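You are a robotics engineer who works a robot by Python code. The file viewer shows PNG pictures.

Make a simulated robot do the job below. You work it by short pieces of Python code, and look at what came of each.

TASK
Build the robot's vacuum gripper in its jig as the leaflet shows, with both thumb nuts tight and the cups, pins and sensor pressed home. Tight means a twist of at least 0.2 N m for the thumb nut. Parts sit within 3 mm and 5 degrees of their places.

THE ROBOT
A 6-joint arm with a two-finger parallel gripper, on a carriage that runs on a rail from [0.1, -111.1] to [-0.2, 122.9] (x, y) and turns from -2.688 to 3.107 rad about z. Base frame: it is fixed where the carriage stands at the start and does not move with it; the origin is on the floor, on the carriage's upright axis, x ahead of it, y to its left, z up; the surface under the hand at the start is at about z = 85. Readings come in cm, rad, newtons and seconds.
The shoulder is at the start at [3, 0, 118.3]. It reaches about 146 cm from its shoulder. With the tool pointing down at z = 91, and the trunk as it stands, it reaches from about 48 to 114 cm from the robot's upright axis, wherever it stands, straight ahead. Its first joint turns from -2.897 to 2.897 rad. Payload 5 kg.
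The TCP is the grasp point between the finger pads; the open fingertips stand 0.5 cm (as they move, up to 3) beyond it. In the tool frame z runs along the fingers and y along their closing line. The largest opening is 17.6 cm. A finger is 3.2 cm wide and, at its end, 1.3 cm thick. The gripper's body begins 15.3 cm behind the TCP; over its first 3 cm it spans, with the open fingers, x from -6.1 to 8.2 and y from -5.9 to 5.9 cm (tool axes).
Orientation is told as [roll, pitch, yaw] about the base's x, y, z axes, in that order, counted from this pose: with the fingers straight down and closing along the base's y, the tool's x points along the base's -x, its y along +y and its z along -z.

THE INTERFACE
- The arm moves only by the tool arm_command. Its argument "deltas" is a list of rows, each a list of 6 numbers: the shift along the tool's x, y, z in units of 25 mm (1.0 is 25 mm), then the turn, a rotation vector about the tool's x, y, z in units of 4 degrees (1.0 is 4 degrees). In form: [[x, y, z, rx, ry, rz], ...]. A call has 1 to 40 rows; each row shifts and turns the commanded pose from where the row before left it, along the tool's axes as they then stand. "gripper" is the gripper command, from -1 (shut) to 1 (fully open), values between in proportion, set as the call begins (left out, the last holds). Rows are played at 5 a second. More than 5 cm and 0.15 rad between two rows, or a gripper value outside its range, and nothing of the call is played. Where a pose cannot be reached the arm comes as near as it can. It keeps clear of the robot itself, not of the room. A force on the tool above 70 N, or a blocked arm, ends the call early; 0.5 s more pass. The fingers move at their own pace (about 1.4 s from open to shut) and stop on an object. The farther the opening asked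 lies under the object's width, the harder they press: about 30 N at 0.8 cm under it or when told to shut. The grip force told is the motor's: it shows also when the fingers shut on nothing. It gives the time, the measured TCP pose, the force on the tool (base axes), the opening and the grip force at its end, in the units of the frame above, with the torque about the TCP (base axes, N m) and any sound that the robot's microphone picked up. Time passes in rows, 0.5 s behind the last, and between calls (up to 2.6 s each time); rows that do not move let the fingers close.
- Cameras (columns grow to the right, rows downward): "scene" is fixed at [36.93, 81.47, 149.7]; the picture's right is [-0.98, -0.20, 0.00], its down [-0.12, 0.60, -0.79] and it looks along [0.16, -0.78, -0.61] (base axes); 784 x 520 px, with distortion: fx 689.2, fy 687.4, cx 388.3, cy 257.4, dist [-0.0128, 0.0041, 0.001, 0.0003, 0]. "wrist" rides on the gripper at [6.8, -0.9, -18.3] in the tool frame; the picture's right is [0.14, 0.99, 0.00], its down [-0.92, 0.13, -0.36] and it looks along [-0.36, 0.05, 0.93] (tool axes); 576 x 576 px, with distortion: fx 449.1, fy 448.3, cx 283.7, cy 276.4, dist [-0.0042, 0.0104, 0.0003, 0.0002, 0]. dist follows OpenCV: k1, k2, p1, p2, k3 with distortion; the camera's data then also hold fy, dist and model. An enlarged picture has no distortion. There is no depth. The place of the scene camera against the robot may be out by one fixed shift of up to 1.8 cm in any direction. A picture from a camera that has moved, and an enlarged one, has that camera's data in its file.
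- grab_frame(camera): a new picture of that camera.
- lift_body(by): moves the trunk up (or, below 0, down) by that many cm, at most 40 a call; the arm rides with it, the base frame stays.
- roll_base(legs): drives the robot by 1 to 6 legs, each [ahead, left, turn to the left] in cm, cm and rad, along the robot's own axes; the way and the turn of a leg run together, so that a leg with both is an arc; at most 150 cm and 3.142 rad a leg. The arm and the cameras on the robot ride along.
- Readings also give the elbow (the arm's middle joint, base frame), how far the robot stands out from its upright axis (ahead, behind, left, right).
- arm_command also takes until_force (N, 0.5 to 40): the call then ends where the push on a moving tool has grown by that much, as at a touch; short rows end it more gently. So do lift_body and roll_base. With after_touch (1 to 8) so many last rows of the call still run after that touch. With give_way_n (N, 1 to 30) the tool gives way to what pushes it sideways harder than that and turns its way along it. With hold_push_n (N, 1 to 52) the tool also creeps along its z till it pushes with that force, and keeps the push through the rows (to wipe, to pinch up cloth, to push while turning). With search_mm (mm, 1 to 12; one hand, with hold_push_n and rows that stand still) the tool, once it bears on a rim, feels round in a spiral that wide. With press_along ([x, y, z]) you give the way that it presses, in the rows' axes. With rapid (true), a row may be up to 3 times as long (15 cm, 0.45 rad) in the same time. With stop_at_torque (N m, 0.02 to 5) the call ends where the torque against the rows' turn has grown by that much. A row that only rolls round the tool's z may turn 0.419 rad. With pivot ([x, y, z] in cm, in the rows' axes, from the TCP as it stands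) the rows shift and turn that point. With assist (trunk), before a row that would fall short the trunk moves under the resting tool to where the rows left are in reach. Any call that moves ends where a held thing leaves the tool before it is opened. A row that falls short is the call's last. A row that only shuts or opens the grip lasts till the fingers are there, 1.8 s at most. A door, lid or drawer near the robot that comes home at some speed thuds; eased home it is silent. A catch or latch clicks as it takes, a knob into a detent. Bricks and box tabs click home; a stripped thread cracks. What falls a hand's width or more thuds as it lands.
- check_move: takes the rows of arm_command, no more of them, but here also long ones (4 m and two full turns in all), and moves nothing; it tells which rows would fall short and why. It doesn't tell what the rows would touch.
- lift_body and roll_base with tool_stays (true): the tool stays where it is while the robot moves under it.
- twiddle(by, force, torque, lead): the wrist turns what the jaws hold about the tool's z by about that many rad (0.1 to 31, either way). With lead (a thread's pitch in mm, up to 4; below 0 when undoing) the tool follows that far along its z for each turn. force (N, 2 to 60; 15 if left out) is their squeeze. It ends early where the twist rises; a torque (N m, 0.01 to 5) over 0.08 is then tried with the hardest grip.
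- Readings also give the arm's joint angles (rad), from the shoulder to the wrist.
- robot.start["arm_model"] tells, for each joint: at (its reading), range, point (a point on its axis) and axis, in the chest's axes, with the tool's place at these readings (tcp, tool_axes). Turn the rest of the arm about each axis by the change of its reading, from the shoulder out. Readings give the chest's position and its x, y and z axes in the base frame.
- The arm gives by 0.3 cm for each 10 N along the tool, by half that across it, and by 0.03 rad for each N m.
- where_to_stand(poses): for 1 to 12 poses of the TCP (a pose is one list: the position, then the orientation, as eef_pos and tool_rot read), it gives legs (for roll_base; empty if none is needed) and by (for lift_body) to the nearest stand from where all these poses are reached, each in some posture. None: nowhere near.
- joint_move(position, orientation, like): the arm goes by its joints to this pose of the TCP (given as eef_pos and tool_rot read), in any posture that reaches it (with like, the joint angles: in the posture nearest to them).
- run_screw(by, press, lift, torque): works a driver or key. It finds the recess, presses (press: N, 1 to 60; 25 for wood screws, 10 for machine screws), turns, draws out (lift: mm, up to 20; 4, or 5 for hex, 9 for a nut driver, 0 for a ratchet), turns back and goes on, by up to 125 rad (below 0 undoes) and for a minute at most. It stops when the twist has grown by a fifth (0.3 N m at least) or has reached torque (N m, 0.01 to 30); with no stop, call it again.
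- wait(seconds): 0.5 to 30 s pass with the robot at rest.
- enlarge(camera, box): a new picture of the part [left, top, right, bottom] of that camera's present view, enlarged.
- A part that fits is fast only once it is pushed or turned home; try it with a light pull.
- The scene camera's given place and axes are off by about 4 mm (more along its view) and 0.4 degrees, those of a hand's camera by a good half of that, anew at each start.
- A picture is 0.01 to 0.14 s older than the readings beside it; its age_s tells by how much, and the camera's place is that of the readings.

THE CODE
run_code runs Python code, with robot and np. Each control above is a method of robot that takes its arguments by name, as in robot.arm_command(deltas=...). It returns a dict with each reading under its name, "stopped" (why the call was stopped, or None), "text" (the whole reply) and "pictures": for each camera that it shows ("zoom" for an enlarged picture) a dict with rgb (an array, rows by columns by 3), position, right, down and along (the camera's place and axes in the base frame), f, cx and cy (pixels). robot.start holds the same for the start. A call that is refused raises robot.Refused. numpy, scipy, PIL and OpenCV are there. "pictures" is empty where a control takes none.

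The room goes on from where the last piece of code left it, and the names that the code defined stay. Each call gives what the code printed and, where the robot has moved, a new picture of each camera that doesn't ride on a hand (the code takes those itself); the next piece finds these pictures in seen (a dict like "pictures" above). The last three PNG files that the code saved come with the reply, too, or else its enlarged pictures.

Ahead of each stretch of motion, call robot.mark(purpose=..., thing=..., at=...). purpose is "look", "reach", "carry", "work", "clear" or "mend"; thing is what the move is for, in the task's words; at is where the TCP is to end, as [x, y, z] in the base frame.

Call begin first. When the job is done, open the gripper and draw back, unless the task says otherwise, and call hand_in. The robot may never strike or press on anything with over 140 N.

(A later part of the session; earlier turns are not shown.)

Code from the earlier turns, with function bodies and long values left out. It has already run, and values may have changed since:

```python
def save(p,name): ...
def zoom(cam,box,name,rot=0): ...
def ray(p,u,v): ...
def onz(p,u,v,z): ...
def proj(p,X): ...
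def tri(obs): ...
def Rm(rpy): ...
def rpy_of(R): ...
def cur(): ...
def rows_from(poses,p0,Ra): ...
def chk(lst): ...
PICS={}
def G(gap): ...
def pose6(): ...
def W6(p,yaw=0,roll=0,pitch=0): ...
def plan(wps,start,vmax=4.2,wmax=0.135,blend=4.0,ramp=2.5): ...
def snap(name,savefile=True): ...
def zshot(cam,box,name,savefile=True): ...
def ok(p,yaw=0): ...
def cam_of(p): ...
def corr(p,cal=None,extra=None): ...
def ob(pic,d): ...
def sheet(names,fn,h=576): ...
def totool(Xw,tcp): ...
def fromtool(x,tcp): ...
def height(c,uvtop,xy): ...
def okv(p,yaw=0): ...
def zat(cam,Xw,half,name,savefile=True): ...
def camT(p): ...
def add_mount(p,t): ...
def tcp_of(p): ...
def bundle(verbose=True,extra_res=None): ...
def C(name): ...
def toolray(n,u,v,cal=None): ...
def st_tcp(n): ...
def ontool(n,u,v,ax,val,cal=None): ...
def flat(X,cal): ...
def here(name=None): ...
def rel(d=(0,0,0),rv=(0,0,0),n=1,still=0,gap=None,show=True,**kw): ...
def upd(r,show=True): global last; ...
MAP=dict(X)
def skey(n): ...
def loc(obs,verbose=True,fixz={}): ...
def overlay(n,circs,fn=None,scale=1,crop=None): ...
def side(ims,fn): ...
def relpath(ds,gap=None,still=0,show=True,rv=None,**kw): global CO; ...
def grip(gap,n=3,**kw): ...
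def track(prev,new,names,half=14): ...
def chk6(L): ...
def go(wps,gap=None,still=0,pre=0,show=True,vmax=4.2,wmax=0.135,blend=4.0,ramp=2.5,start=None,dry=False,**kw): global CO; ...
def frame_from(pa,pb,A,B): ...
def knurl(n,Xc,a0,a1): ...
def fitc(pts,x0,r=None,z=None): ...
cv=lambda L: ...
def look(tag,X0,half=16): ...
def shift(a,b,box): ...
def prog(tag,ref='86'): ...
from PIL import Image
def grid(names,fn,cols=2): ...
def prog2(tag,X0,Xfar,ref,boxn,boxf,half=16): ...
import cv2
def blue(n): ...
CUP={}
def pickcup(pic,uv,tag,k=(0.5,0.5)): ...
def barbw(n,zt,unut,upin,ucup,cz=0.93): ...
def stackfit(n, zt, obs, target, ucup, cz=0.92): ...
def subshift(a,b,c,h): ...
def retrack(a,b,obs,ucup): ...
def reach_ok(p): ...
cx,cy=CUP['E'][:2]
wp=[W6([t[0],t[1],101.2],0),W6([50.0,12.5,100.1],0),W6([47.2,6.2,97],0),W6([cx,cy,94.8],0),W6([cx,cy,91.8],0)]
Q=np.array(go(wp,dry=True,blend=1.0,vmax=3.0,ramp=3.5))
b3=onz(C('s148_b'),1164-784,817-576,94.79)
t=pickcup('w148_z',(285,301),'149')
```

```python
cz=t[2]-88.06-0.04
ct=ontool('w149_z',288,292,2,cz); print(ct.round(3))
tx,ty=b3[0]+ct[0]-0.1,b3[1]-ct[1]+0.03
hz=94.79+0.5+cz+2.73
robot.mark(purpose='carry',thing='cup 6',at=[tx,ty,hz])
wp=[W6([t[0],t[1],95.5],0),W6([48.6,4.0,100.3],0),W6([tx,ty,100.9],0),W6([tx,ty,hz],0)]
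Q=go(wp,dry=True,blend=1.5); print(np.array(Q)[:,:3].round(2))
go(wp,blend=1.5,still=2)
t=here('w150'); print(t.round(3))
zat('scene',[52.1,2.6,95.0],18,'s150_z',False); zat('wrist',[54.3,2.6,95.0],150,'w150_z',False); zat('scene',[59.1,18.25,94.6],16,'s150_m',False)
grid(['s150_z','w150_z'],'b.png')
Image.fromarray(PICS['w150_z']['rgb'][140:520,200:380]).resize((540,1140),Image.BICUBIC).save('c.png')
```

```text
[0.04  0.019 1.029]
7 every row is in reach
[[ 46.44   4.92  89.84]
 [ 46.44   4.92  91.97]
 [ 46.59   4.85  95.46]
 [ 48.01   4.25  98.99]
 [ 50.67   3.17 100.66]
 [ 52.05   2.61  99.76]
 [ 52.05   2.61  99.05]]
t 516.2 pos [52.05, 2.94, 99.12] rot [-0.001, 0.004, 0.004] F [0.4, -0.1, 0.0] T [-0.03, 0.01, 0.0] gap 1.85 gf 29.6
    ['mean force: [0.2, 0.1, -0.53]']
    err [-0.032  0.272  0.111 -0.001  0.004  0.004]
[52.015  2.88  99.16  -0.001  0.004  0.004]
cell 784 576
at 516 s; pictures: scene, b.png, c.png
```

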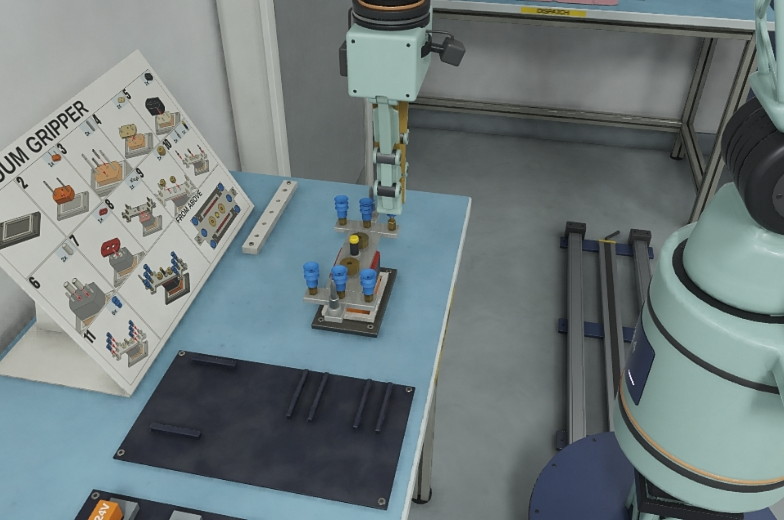

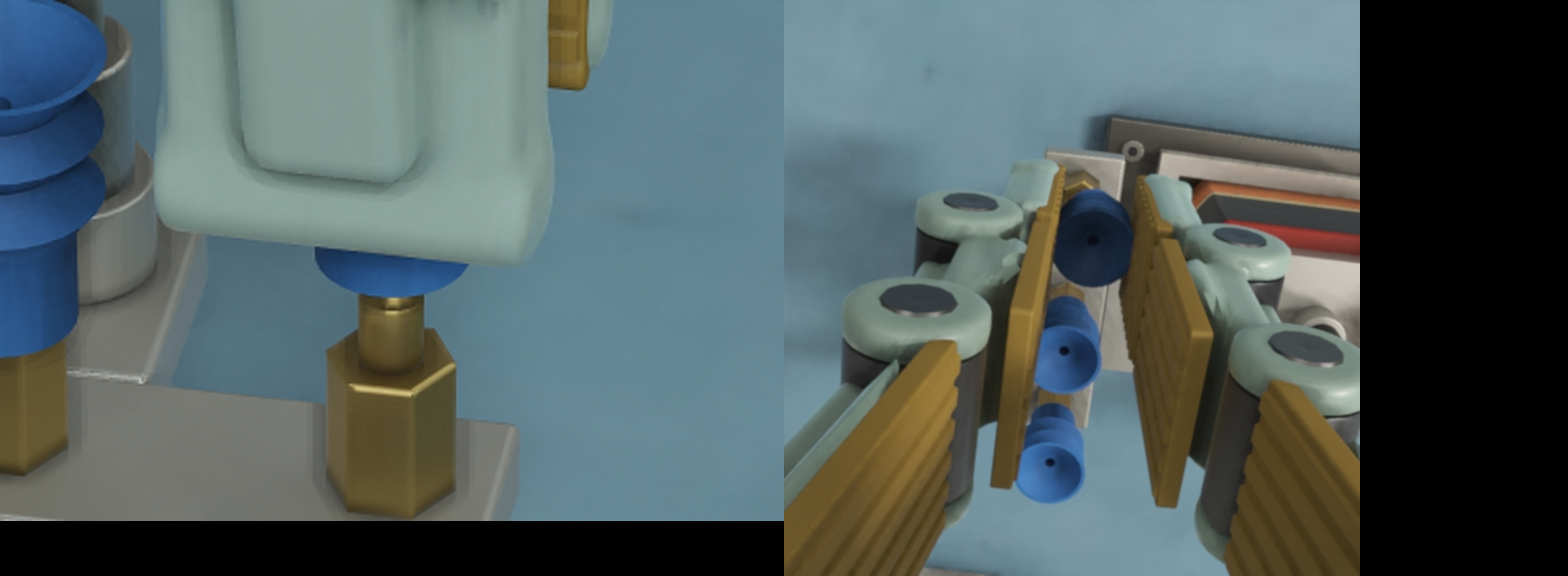

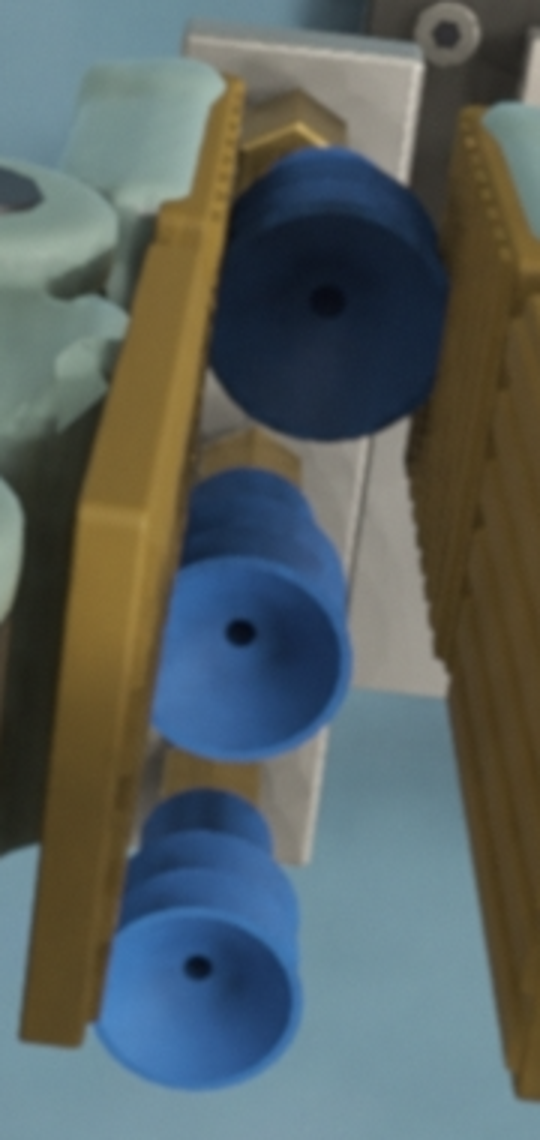

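```python
OB=[((0,-7.8,96.73),(1063.7,359.3)),((3.6,-7.8,96.73),(1049,472))]; UC=(1093,245.3)
mv=stackfit('w150_z',99.1,OB,(-3.6,-7.8),UC,cz)
NE=[(316,252),(324,273),(350,290),(390,297),(430,293),(458,279),(467,265)]
for z in (95.2,95.3,95.4): print(z,fitc({'s150_z':NE},[52.1,2.6,z,0.7],r=0.693,z=z))
assert abs(mv[0])<0.2 and abs(mv[1])<0.4
relpath([(mv[0]*0.6,mv[1]*0.65,-0.17),(0,0,-0.12)],still=2)
t=here('w151'); print(t.round(3))
zat('scene',[52.1,2.6,95.0],18,'s151_z',False); zat('wrist',[54.3,2.6,95.0],150,'w151_z',False)
du,dv,_=shift('s150_z','s151_z',(170,100,560,240)); print(du,dv)
for z in (94.9,95.0,95.1): print(z,fitc({'s151_z':[(u+du,v+dv) for u,v in NE]},[52.1,2.6,z,0.7],r=0.693,z=z)[0])
o=[(P,(lambda q:(q[0]+784,q[1]))(subshift('w150_z','w151_z',(uv[0]-784,uv[1]),24))) for P,uv in OB]; q=subshift('w150_z','w151_z',(UC[0]-784,UC[1]),45)
print(o,q); mv=stackfit('w151_z',t[2],o,(-3.6,-7.8),(q[0]+784,q[1]),cz)
grid(['s151_z','w151_z'],'b.png')
```

```text
th 0.0107 res [[0.02, 0.0], [-0.02, -0.0]] cup [-0.081  0.007] move [ 0.135 -0.29 ]
95.2 (array([52.047,  2.79 , 95.2  ,  0.693]), 0.013251946659829206)
95.3 (array([52.018,  2.933, 95.3  ,  0.693]), 0.014178927063261404)
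95.4 (array([51.989,  3.076, 95.4  ,  0.692]), 0.015103002344829308)
t 517.1 pos [52.06, 2.67, 98.86] rot [-0.001, 0.004, 0.004] F [0.1, 0.1, -0.3] T [0.02, -0.03, 0.02] gap 1.85 gf 29.6
    ['mean force: [-0.24, -0.17, 0.07]']
[52.117  2.622 98.841 -0.001  0.004  0.004]
-11 13
94.9 [52.189  2.582 94.9    0.693]
95.0 [52.16   2.724 95.     0.693]
95.1 [52.131  2.867 95.1    0.693]
[((0, -7.8, 96.73), (np.float32(1065.0149), np.float32(361.58917))), ((3.6, -7.8, 96.73), (np.float32(1049.8024), np.float32(476.0282)))] (np.float32(299.0835), np.float32(246.48795))
th 0.0131 res [[0.01, 0.0], [-0.01, -0.0]] cup [-0.063  0.002] move [ 0.009 -0.013]
cell 784 576
at 517 s; pictures: scene, b.png
```

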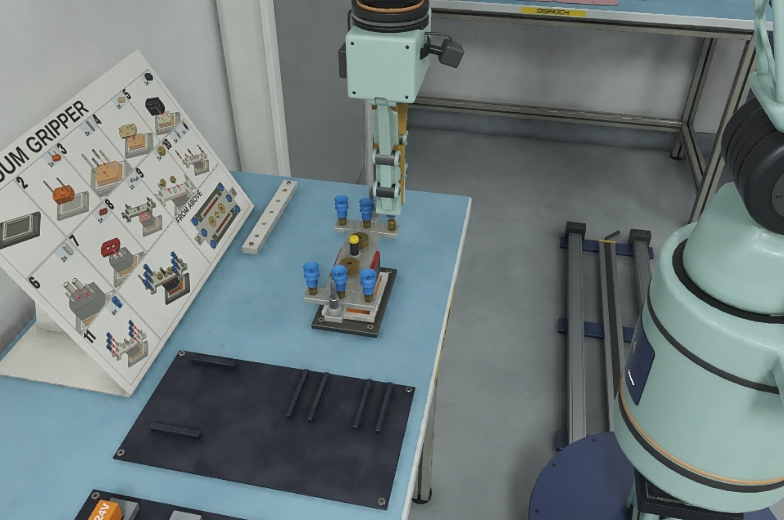

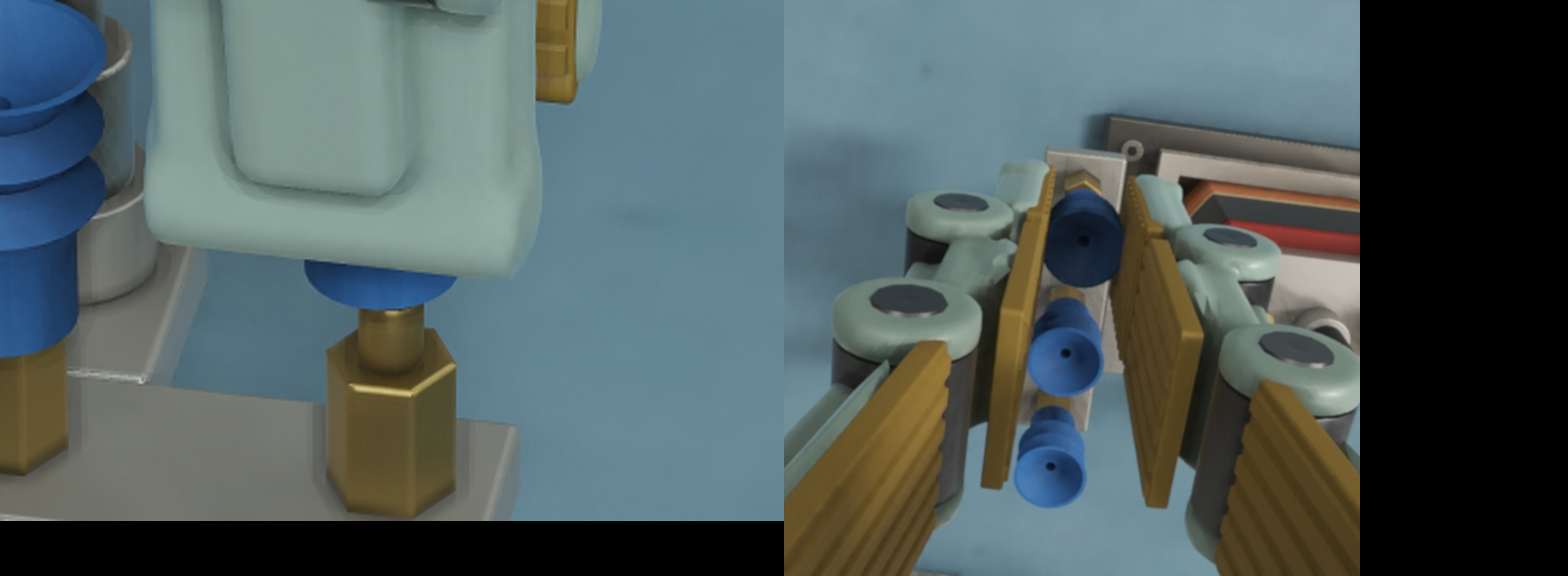

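```python
robot.mark(purpose='work',thing='cup 6',at=[52.07,2.62,97.75])
relpath([(-0.06,0.0,-0.1)]+[(0,0,-0.14)]*5,still=2,until_force=4)
t=here('w152'); print(t.round(3))
prog2('152',[52.1,2.6,95.0],[59.1,18.25,94.6],'150',(325,440,480,518),(310,250,480,480),half=18)
print('finger',shift('s151_z','s152_z',(160,110,550,255)))
```

```text
t 518.7 pos [52.1, 2.7, 98.35] rot [0.001, 0.004, 0.004] F [-0.1, 0.8, 0.4] T [0.03, 0.02, 0.03] gap 1.85 gf 29.5
    ["stopped in row 5: the force on the tool changed by as much as was asked; the commanded pose now lies on the row's line, as far along as the tool got"]
[52.08   2.561 98.331  0.     0.005  0.004]
near (2, 0, 0.99) far (0, -2, 0.99)
cell 784 521
finger (11, 32, 0.99)
at 519 s; pictures: scene, b.png
```

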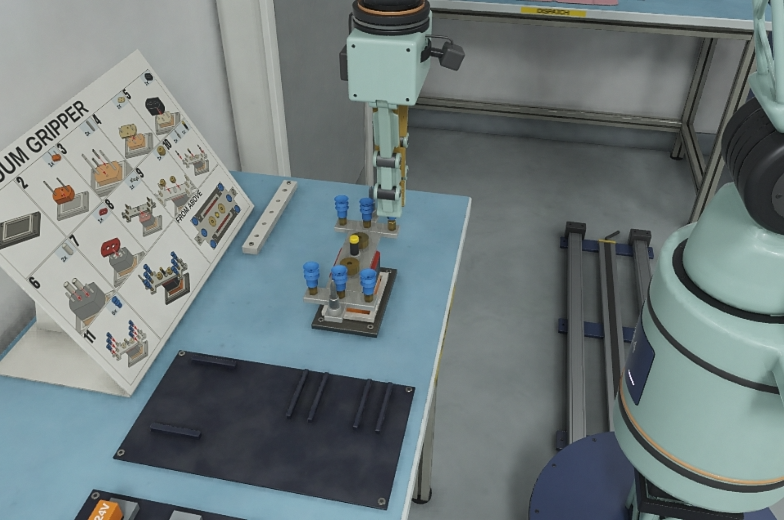

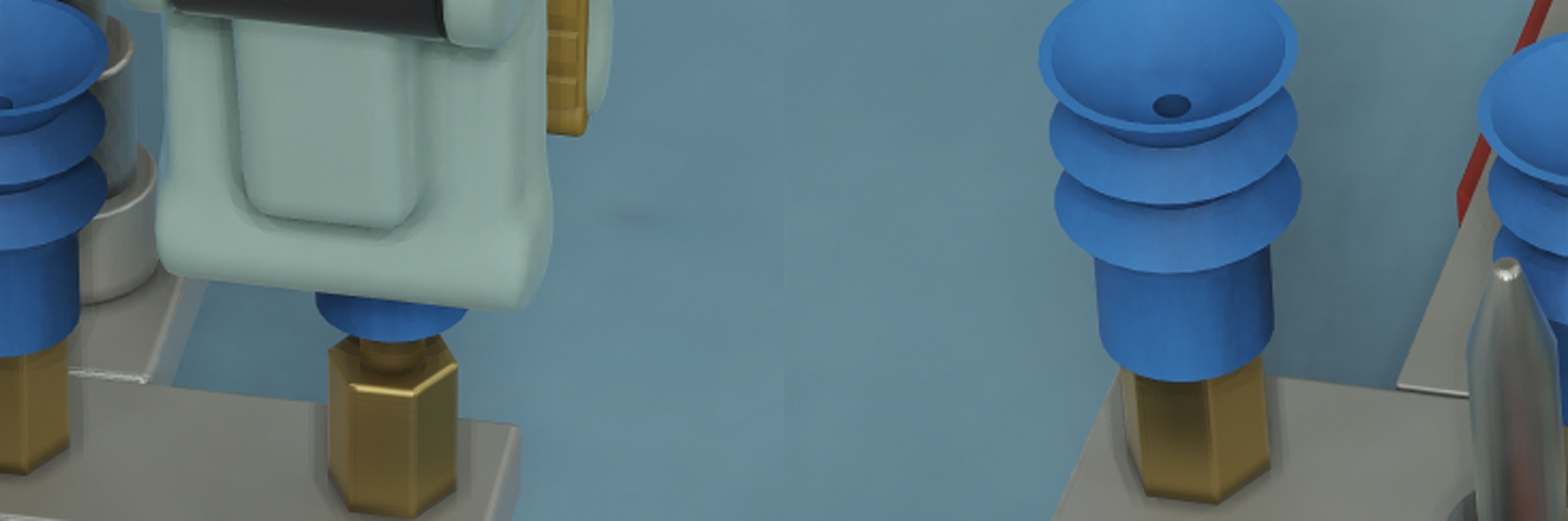

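```python
relpath([(0.009,0.016,-0.13)]*8,still=2)
prog2('153',[52.1,2.6,95.0],[59.1,18.25,94.6],'150',(325,450,480,518),(310,250,480,480),half=18)
print('finger',shift('s152_z','s153_z',(165,150,555,290)))
```

```text
t 520.7 pos [52.06, 2.65, 97.74] rot [-0.006, 0.008, 0.005] F [-2.6, -4.1, 11.7] T [-0.15, 0.09, 0.0] gap 1.85 gf 29.3
    ['mean force: [-1.89, -4.76, 11.24]', 'heard: snap']
near (2, 1, 0.99) far (0, -2, 1.0)
cell 784 521
finger (-2, 64, 0.99)
at 521 s; pictures: scene, b.png
```

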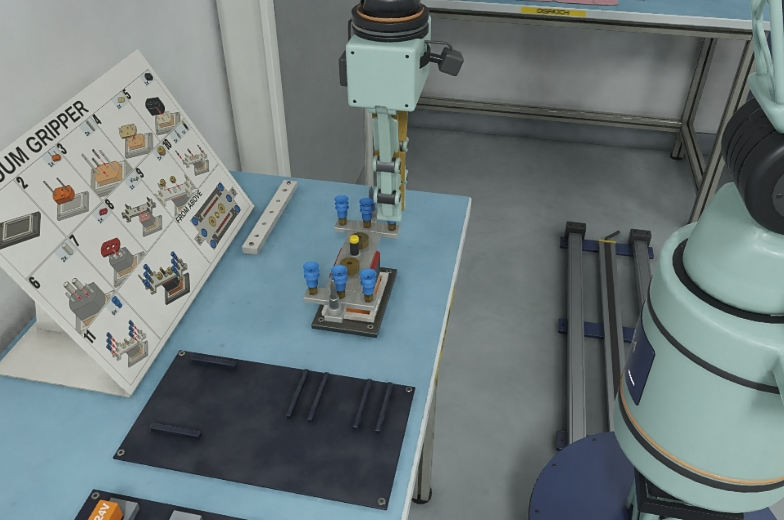

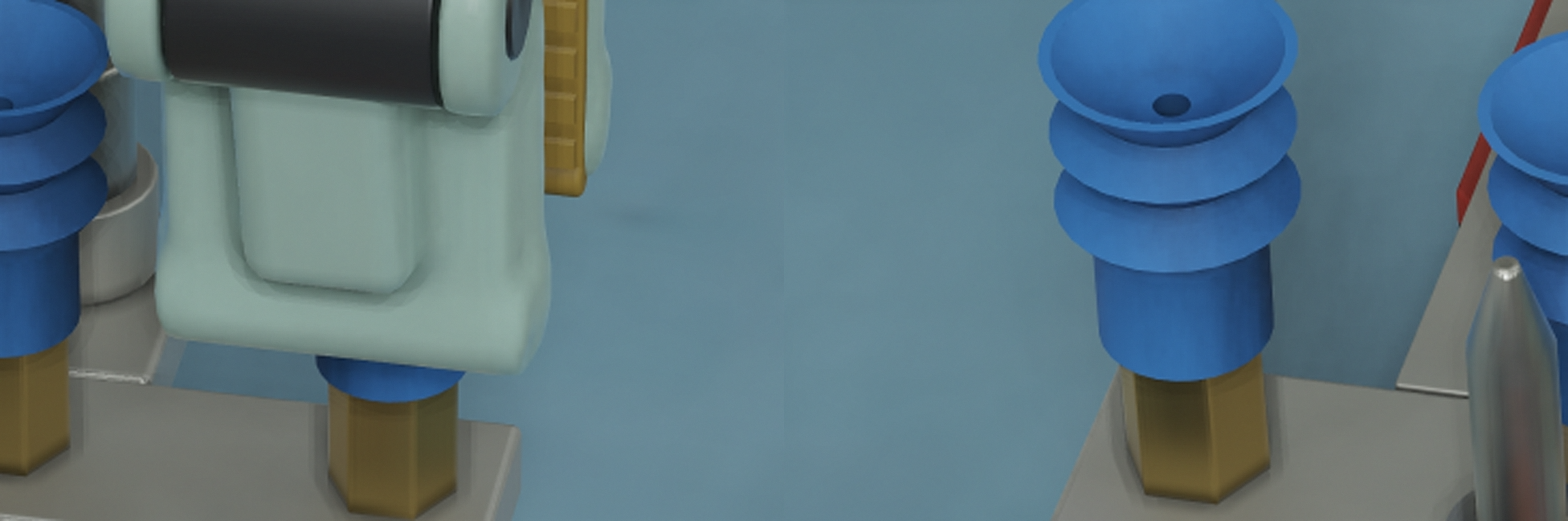

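```python
relpath([(-0.013,-0.035,0.175)]*3,still=2)
prog2('154',[52.1,2.6,95.0],[59.1,18.25,94.6],'150',(325,450,480,518),(310,250,480,480),half=18)
print('finger',shift('s153_z','s154_z',(165,210,555,350)))
t=here()
wp=[W6([t[0],t[1],103],0),W6([55,1,106],0),W6([60,0,110],0)]
Q=np.array(go(wp,dry=True,blend=1.5)); print(Q[:,:3].round(2))
```

```text
t 521.8 pos [52.11, 2.61, 97.81] rot [-0.002, 0.007, 0.005] F [-3.0, 0.0, -1.5] T [-0.01, 0.06, 0.01] gap 1.85 gf 30.2
    ['mean force: [-2.04, -0.6, -1.52]']
near (-4, -4, 0.98) far (-6, 0, 0.99)
cell 784 521
finger (-6, -6, 0.99)
7 every row is in reach
[[ 52.17   2.59  98.49]
 [ 52.17   2.59 100.53]
 [ 52.86   2.2  103.69]
 [ 55.34   0.98 106.24]
 [ 57.91   0.42 108.33]
 [ 59.48   0.1  109.58]
 [ 60.     0.   110.  ]]
at 522 s; pictures: scene, b.png
```

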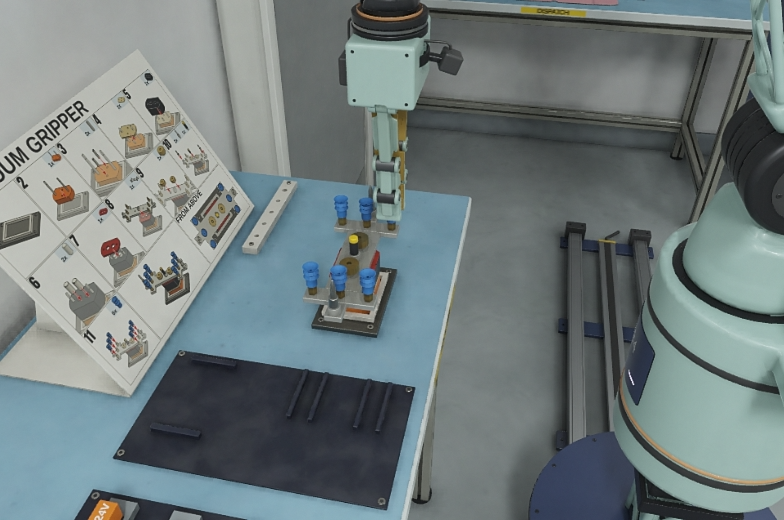

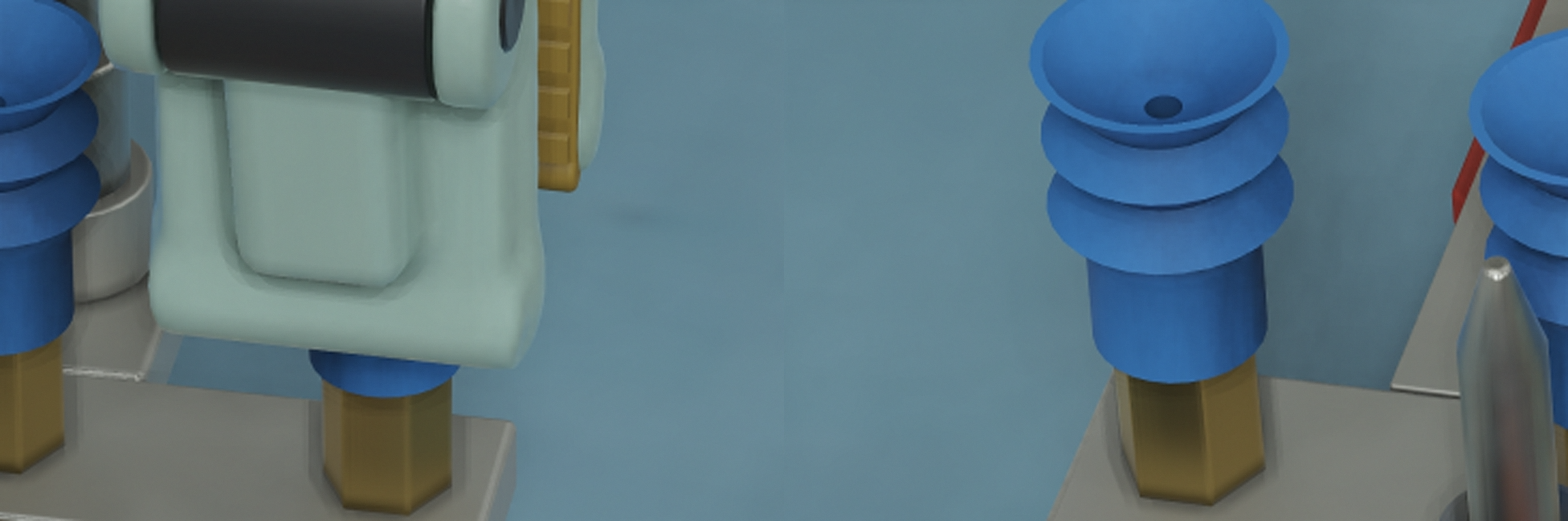

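```python
wp=[W6([t[0],t[1],103],0),W6([56,3.5,106.5],0),W6([62.5,8,111],0)]
robot.mark(purpose='clear',thing='vacuum gripper',at=[62.5,8,111])
go(wp,gap=17.6,pre=2,blend=1.5,still=3)
t=here('w155'); print(t.round(3))
zat('wrist',[55.55,10.4,95],190,'w155_z',False)
zat('scene',[55.55,10.4,92.5],115,'s155_all',False)
zat('scene',[55.55,2.6,95.0],48,'s155_a',False); zat('scene',[55.55,18.2,94.8],55,'s155_b',False)
grid(['w155_z','s155_all','s155_a','s155_b'],'b.png')
zshot('scene',[170,170,260,260],'s155_l',True)
```

```text
t 526.0 pos [62.4, 8.17, 110.98] rot [-0.001, 0.002, 0.007] F [-1.2, 0.7, 0.2] T [-0.02, 0.02, -0.02] gap 17.58 gf 0.0
    ['mean force: [0.11, 0.09, 0.32]']
    err [-0.106  0.077 -0.031 -0.     0.003  0.004]
[ 62.394   8.077 110.969  -0.      0.003   0.004]
cell 784 576
at 526 s; pictures: scene, b.png, s155_l.png
```

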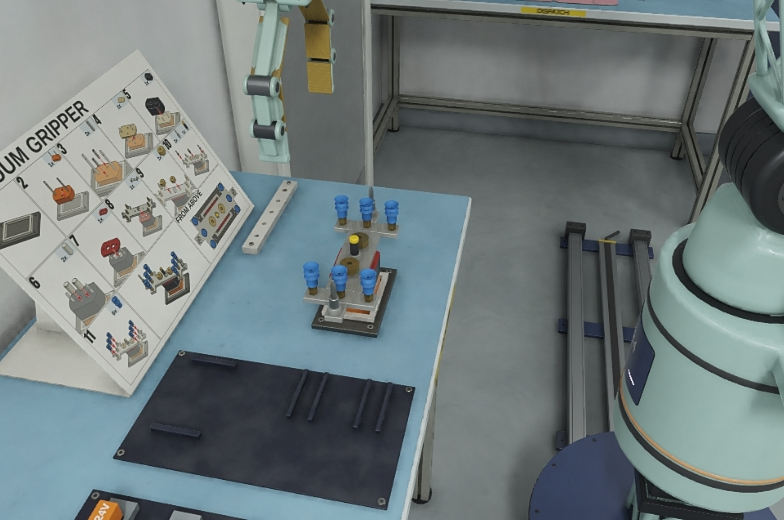

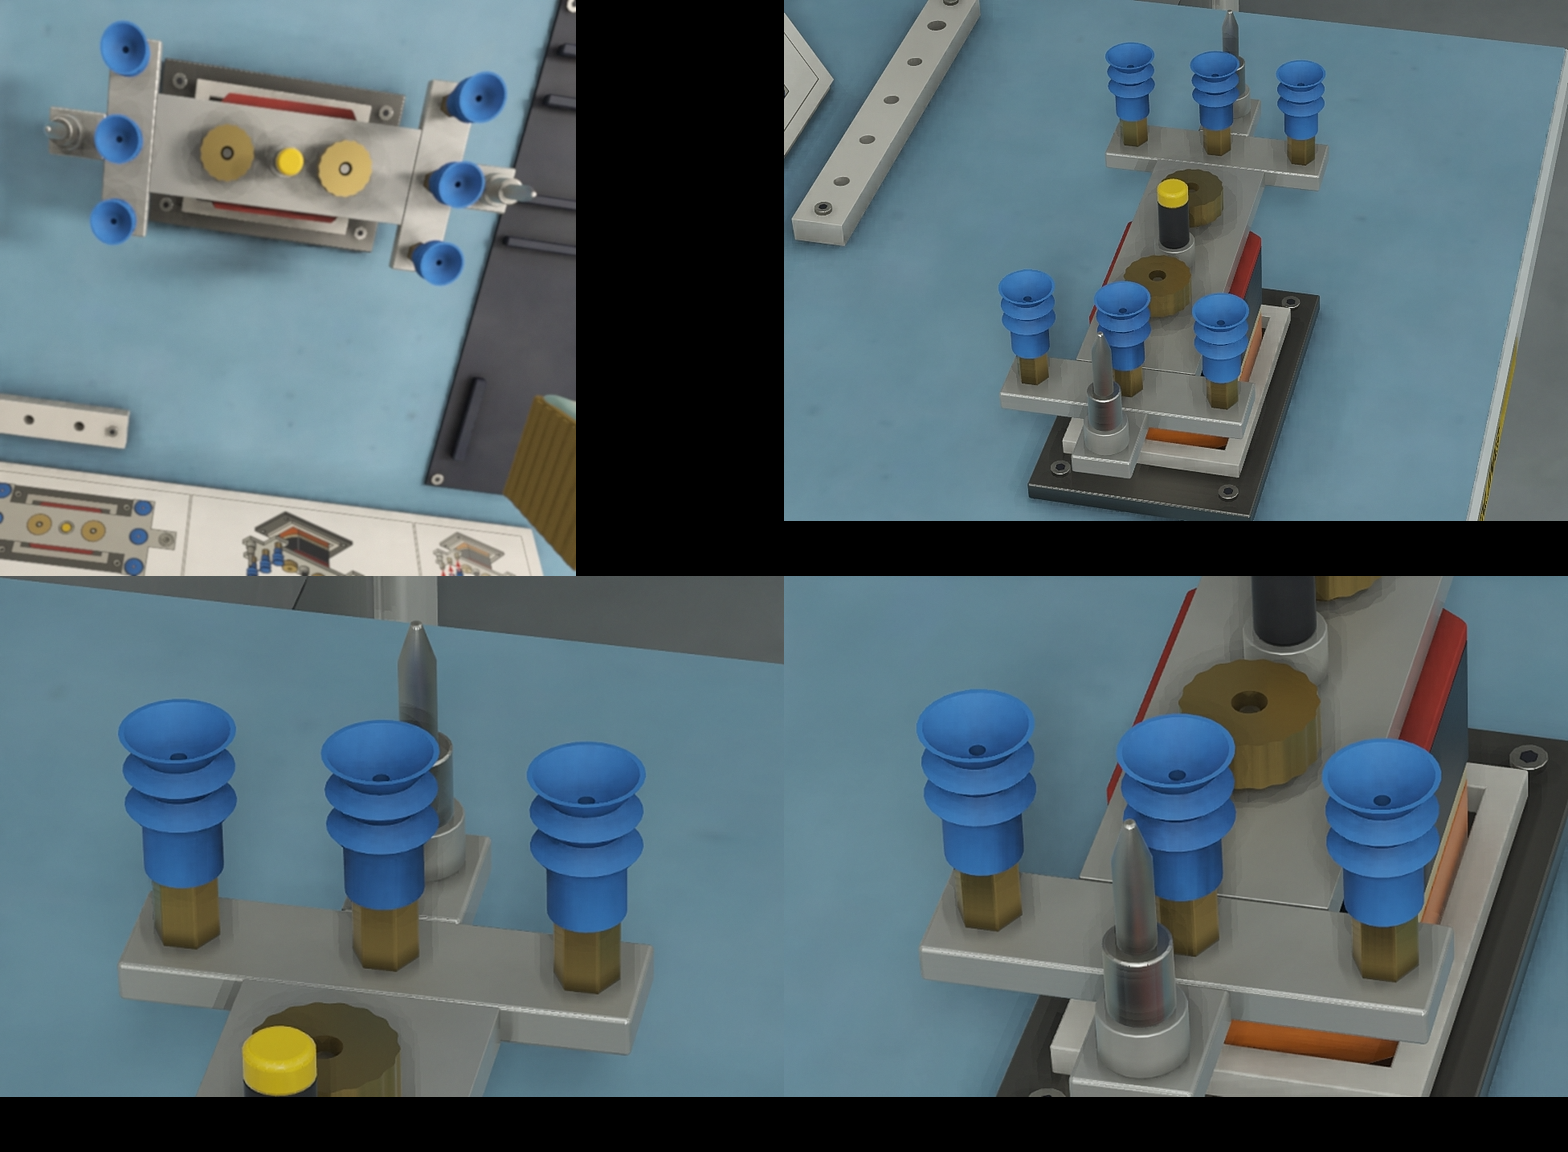

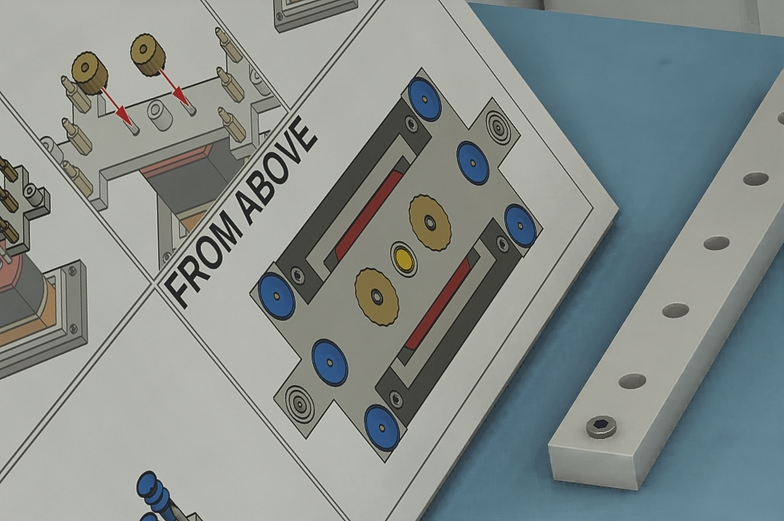

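```python
P=[]
for n,L in (('s155_a',[(177,730-576),(381,751-576),(586,773-576)]),('s155_b',[(975-784,723-576),(1176-784,748-576),(1381-784,774-576)])):
    for uv in L: P.append(onz(C(n),*uv,96.73))
P=np.array(P); print(P.round(2)); print('centre',P.mean(0).round(2),'pocket',((np.array(MAP['ia'])+MAP['ib']+MAP['ic']+MAP['id'])/4).round(2))
v=P[3:].mean(0)-P[:3].mean(0); print('yaw deg',np.degrees(np.arctan2(-v[0],v[1])).round(2),'span',np.linalg.norm(v).round(2))
zat('scene',[55.55,10.4,94],34,'s156_n',False)
def plan_view(n,z=94.03):
    xs,ys=np.meshgrid(np.linspace(57.6,53.5,300),np.linspace(5.5,15.4,724))
    uv=proj(C(n),np.c_[xs.ravel(),ys.ravel(),np.full(xs.size,z)]).reshape(724,300,2).astype('float32')
    return cv2.remap(PICS[n]['rgb'],uv[...,0],uv[...,1],cv2.INTER_CUBIC)
old=[k for k in PICS if k.startswith(('s70','s71','s72','s69'))]; print(old)
grid([plan_view(k) for k in old[-3:]+['s156_n']],'b.png',cols=4)
```

```text
[[59.3   2.68 96.73]
 [55.71  2.61 96.73]
 [52.13  2.56 96.73]
 [59.04 18.18 96.73]
 [55.48 18.14 96.73]
 [51.88 18.12 96.73]]
centre [55.59 10.38 96.73] pocket [55.53 10.49 86.77]
yaw deg 0.91 span 15.53
['s69_n', 's70_n', 's71_n', 's72_p', 's72_a', 's72_b']
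cell 300 724
at 526 s; pictures: b.png
```

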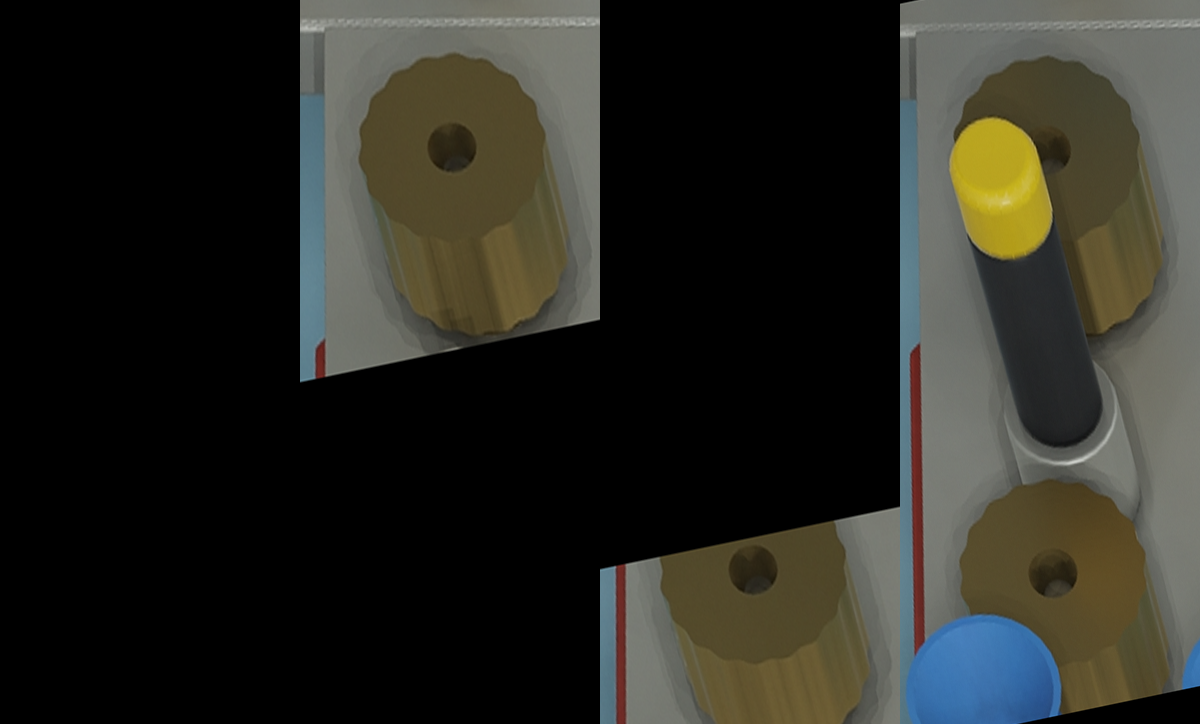

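```python
c=C('w155_z')
J=np.array([onz(c,*uv,86.3) for uv in [(179.5,80),(387,113),(167,205.5),(360,234)]]); print(J.round(2)); jc=J.mean(0)
jv=(J[1]+J[3]-J[0]-J[2])/2; ja=np.arctan2(-jv[0],jv[1])
Cw=np.array([onz(c,*uv,96.73) for uv in [(124.5,48),(118,139),(113,221),(481,97),(459,184),(439,262)]]); print(Cw.round(2))
v=Cw[3:].mean(0)-Cw[:3].mean(0); a=np.arctan2(-v[0],v[1])-ja; off=(Cw.mean(0)-jc)[:2]
print('offset',off.round(2),'yaw deg',np.degrees(a).round(2),'pin offsets',[np.linalg.norm(off+[-a*s*10.8,0]).round(2) for s in (-1,1)])
```

```text
[[52.01  4.41 86.3 ]
 [52.06 16.47 86.3 ]
 [58.89  4.48 86.3 ]
 [58.91 16.39 86.3 ]]
[[52.04  2.55 96.73]
 [55.64  2.6  96.73]
 [59.15  2.68 96.73]
 [51.79 18.03 96.73]
 [55.38 18.04 96.73]
 [58.89 18.03 96.73]]
offset [ 0.01 -0.12] yaw deg 1.13 pin offsets [np.float64(0.26), np.float64(0.23)]
at 526 s; pictures: none, as the robot has not moved
```

Request:
hand_in()

```text
Handed in.
```

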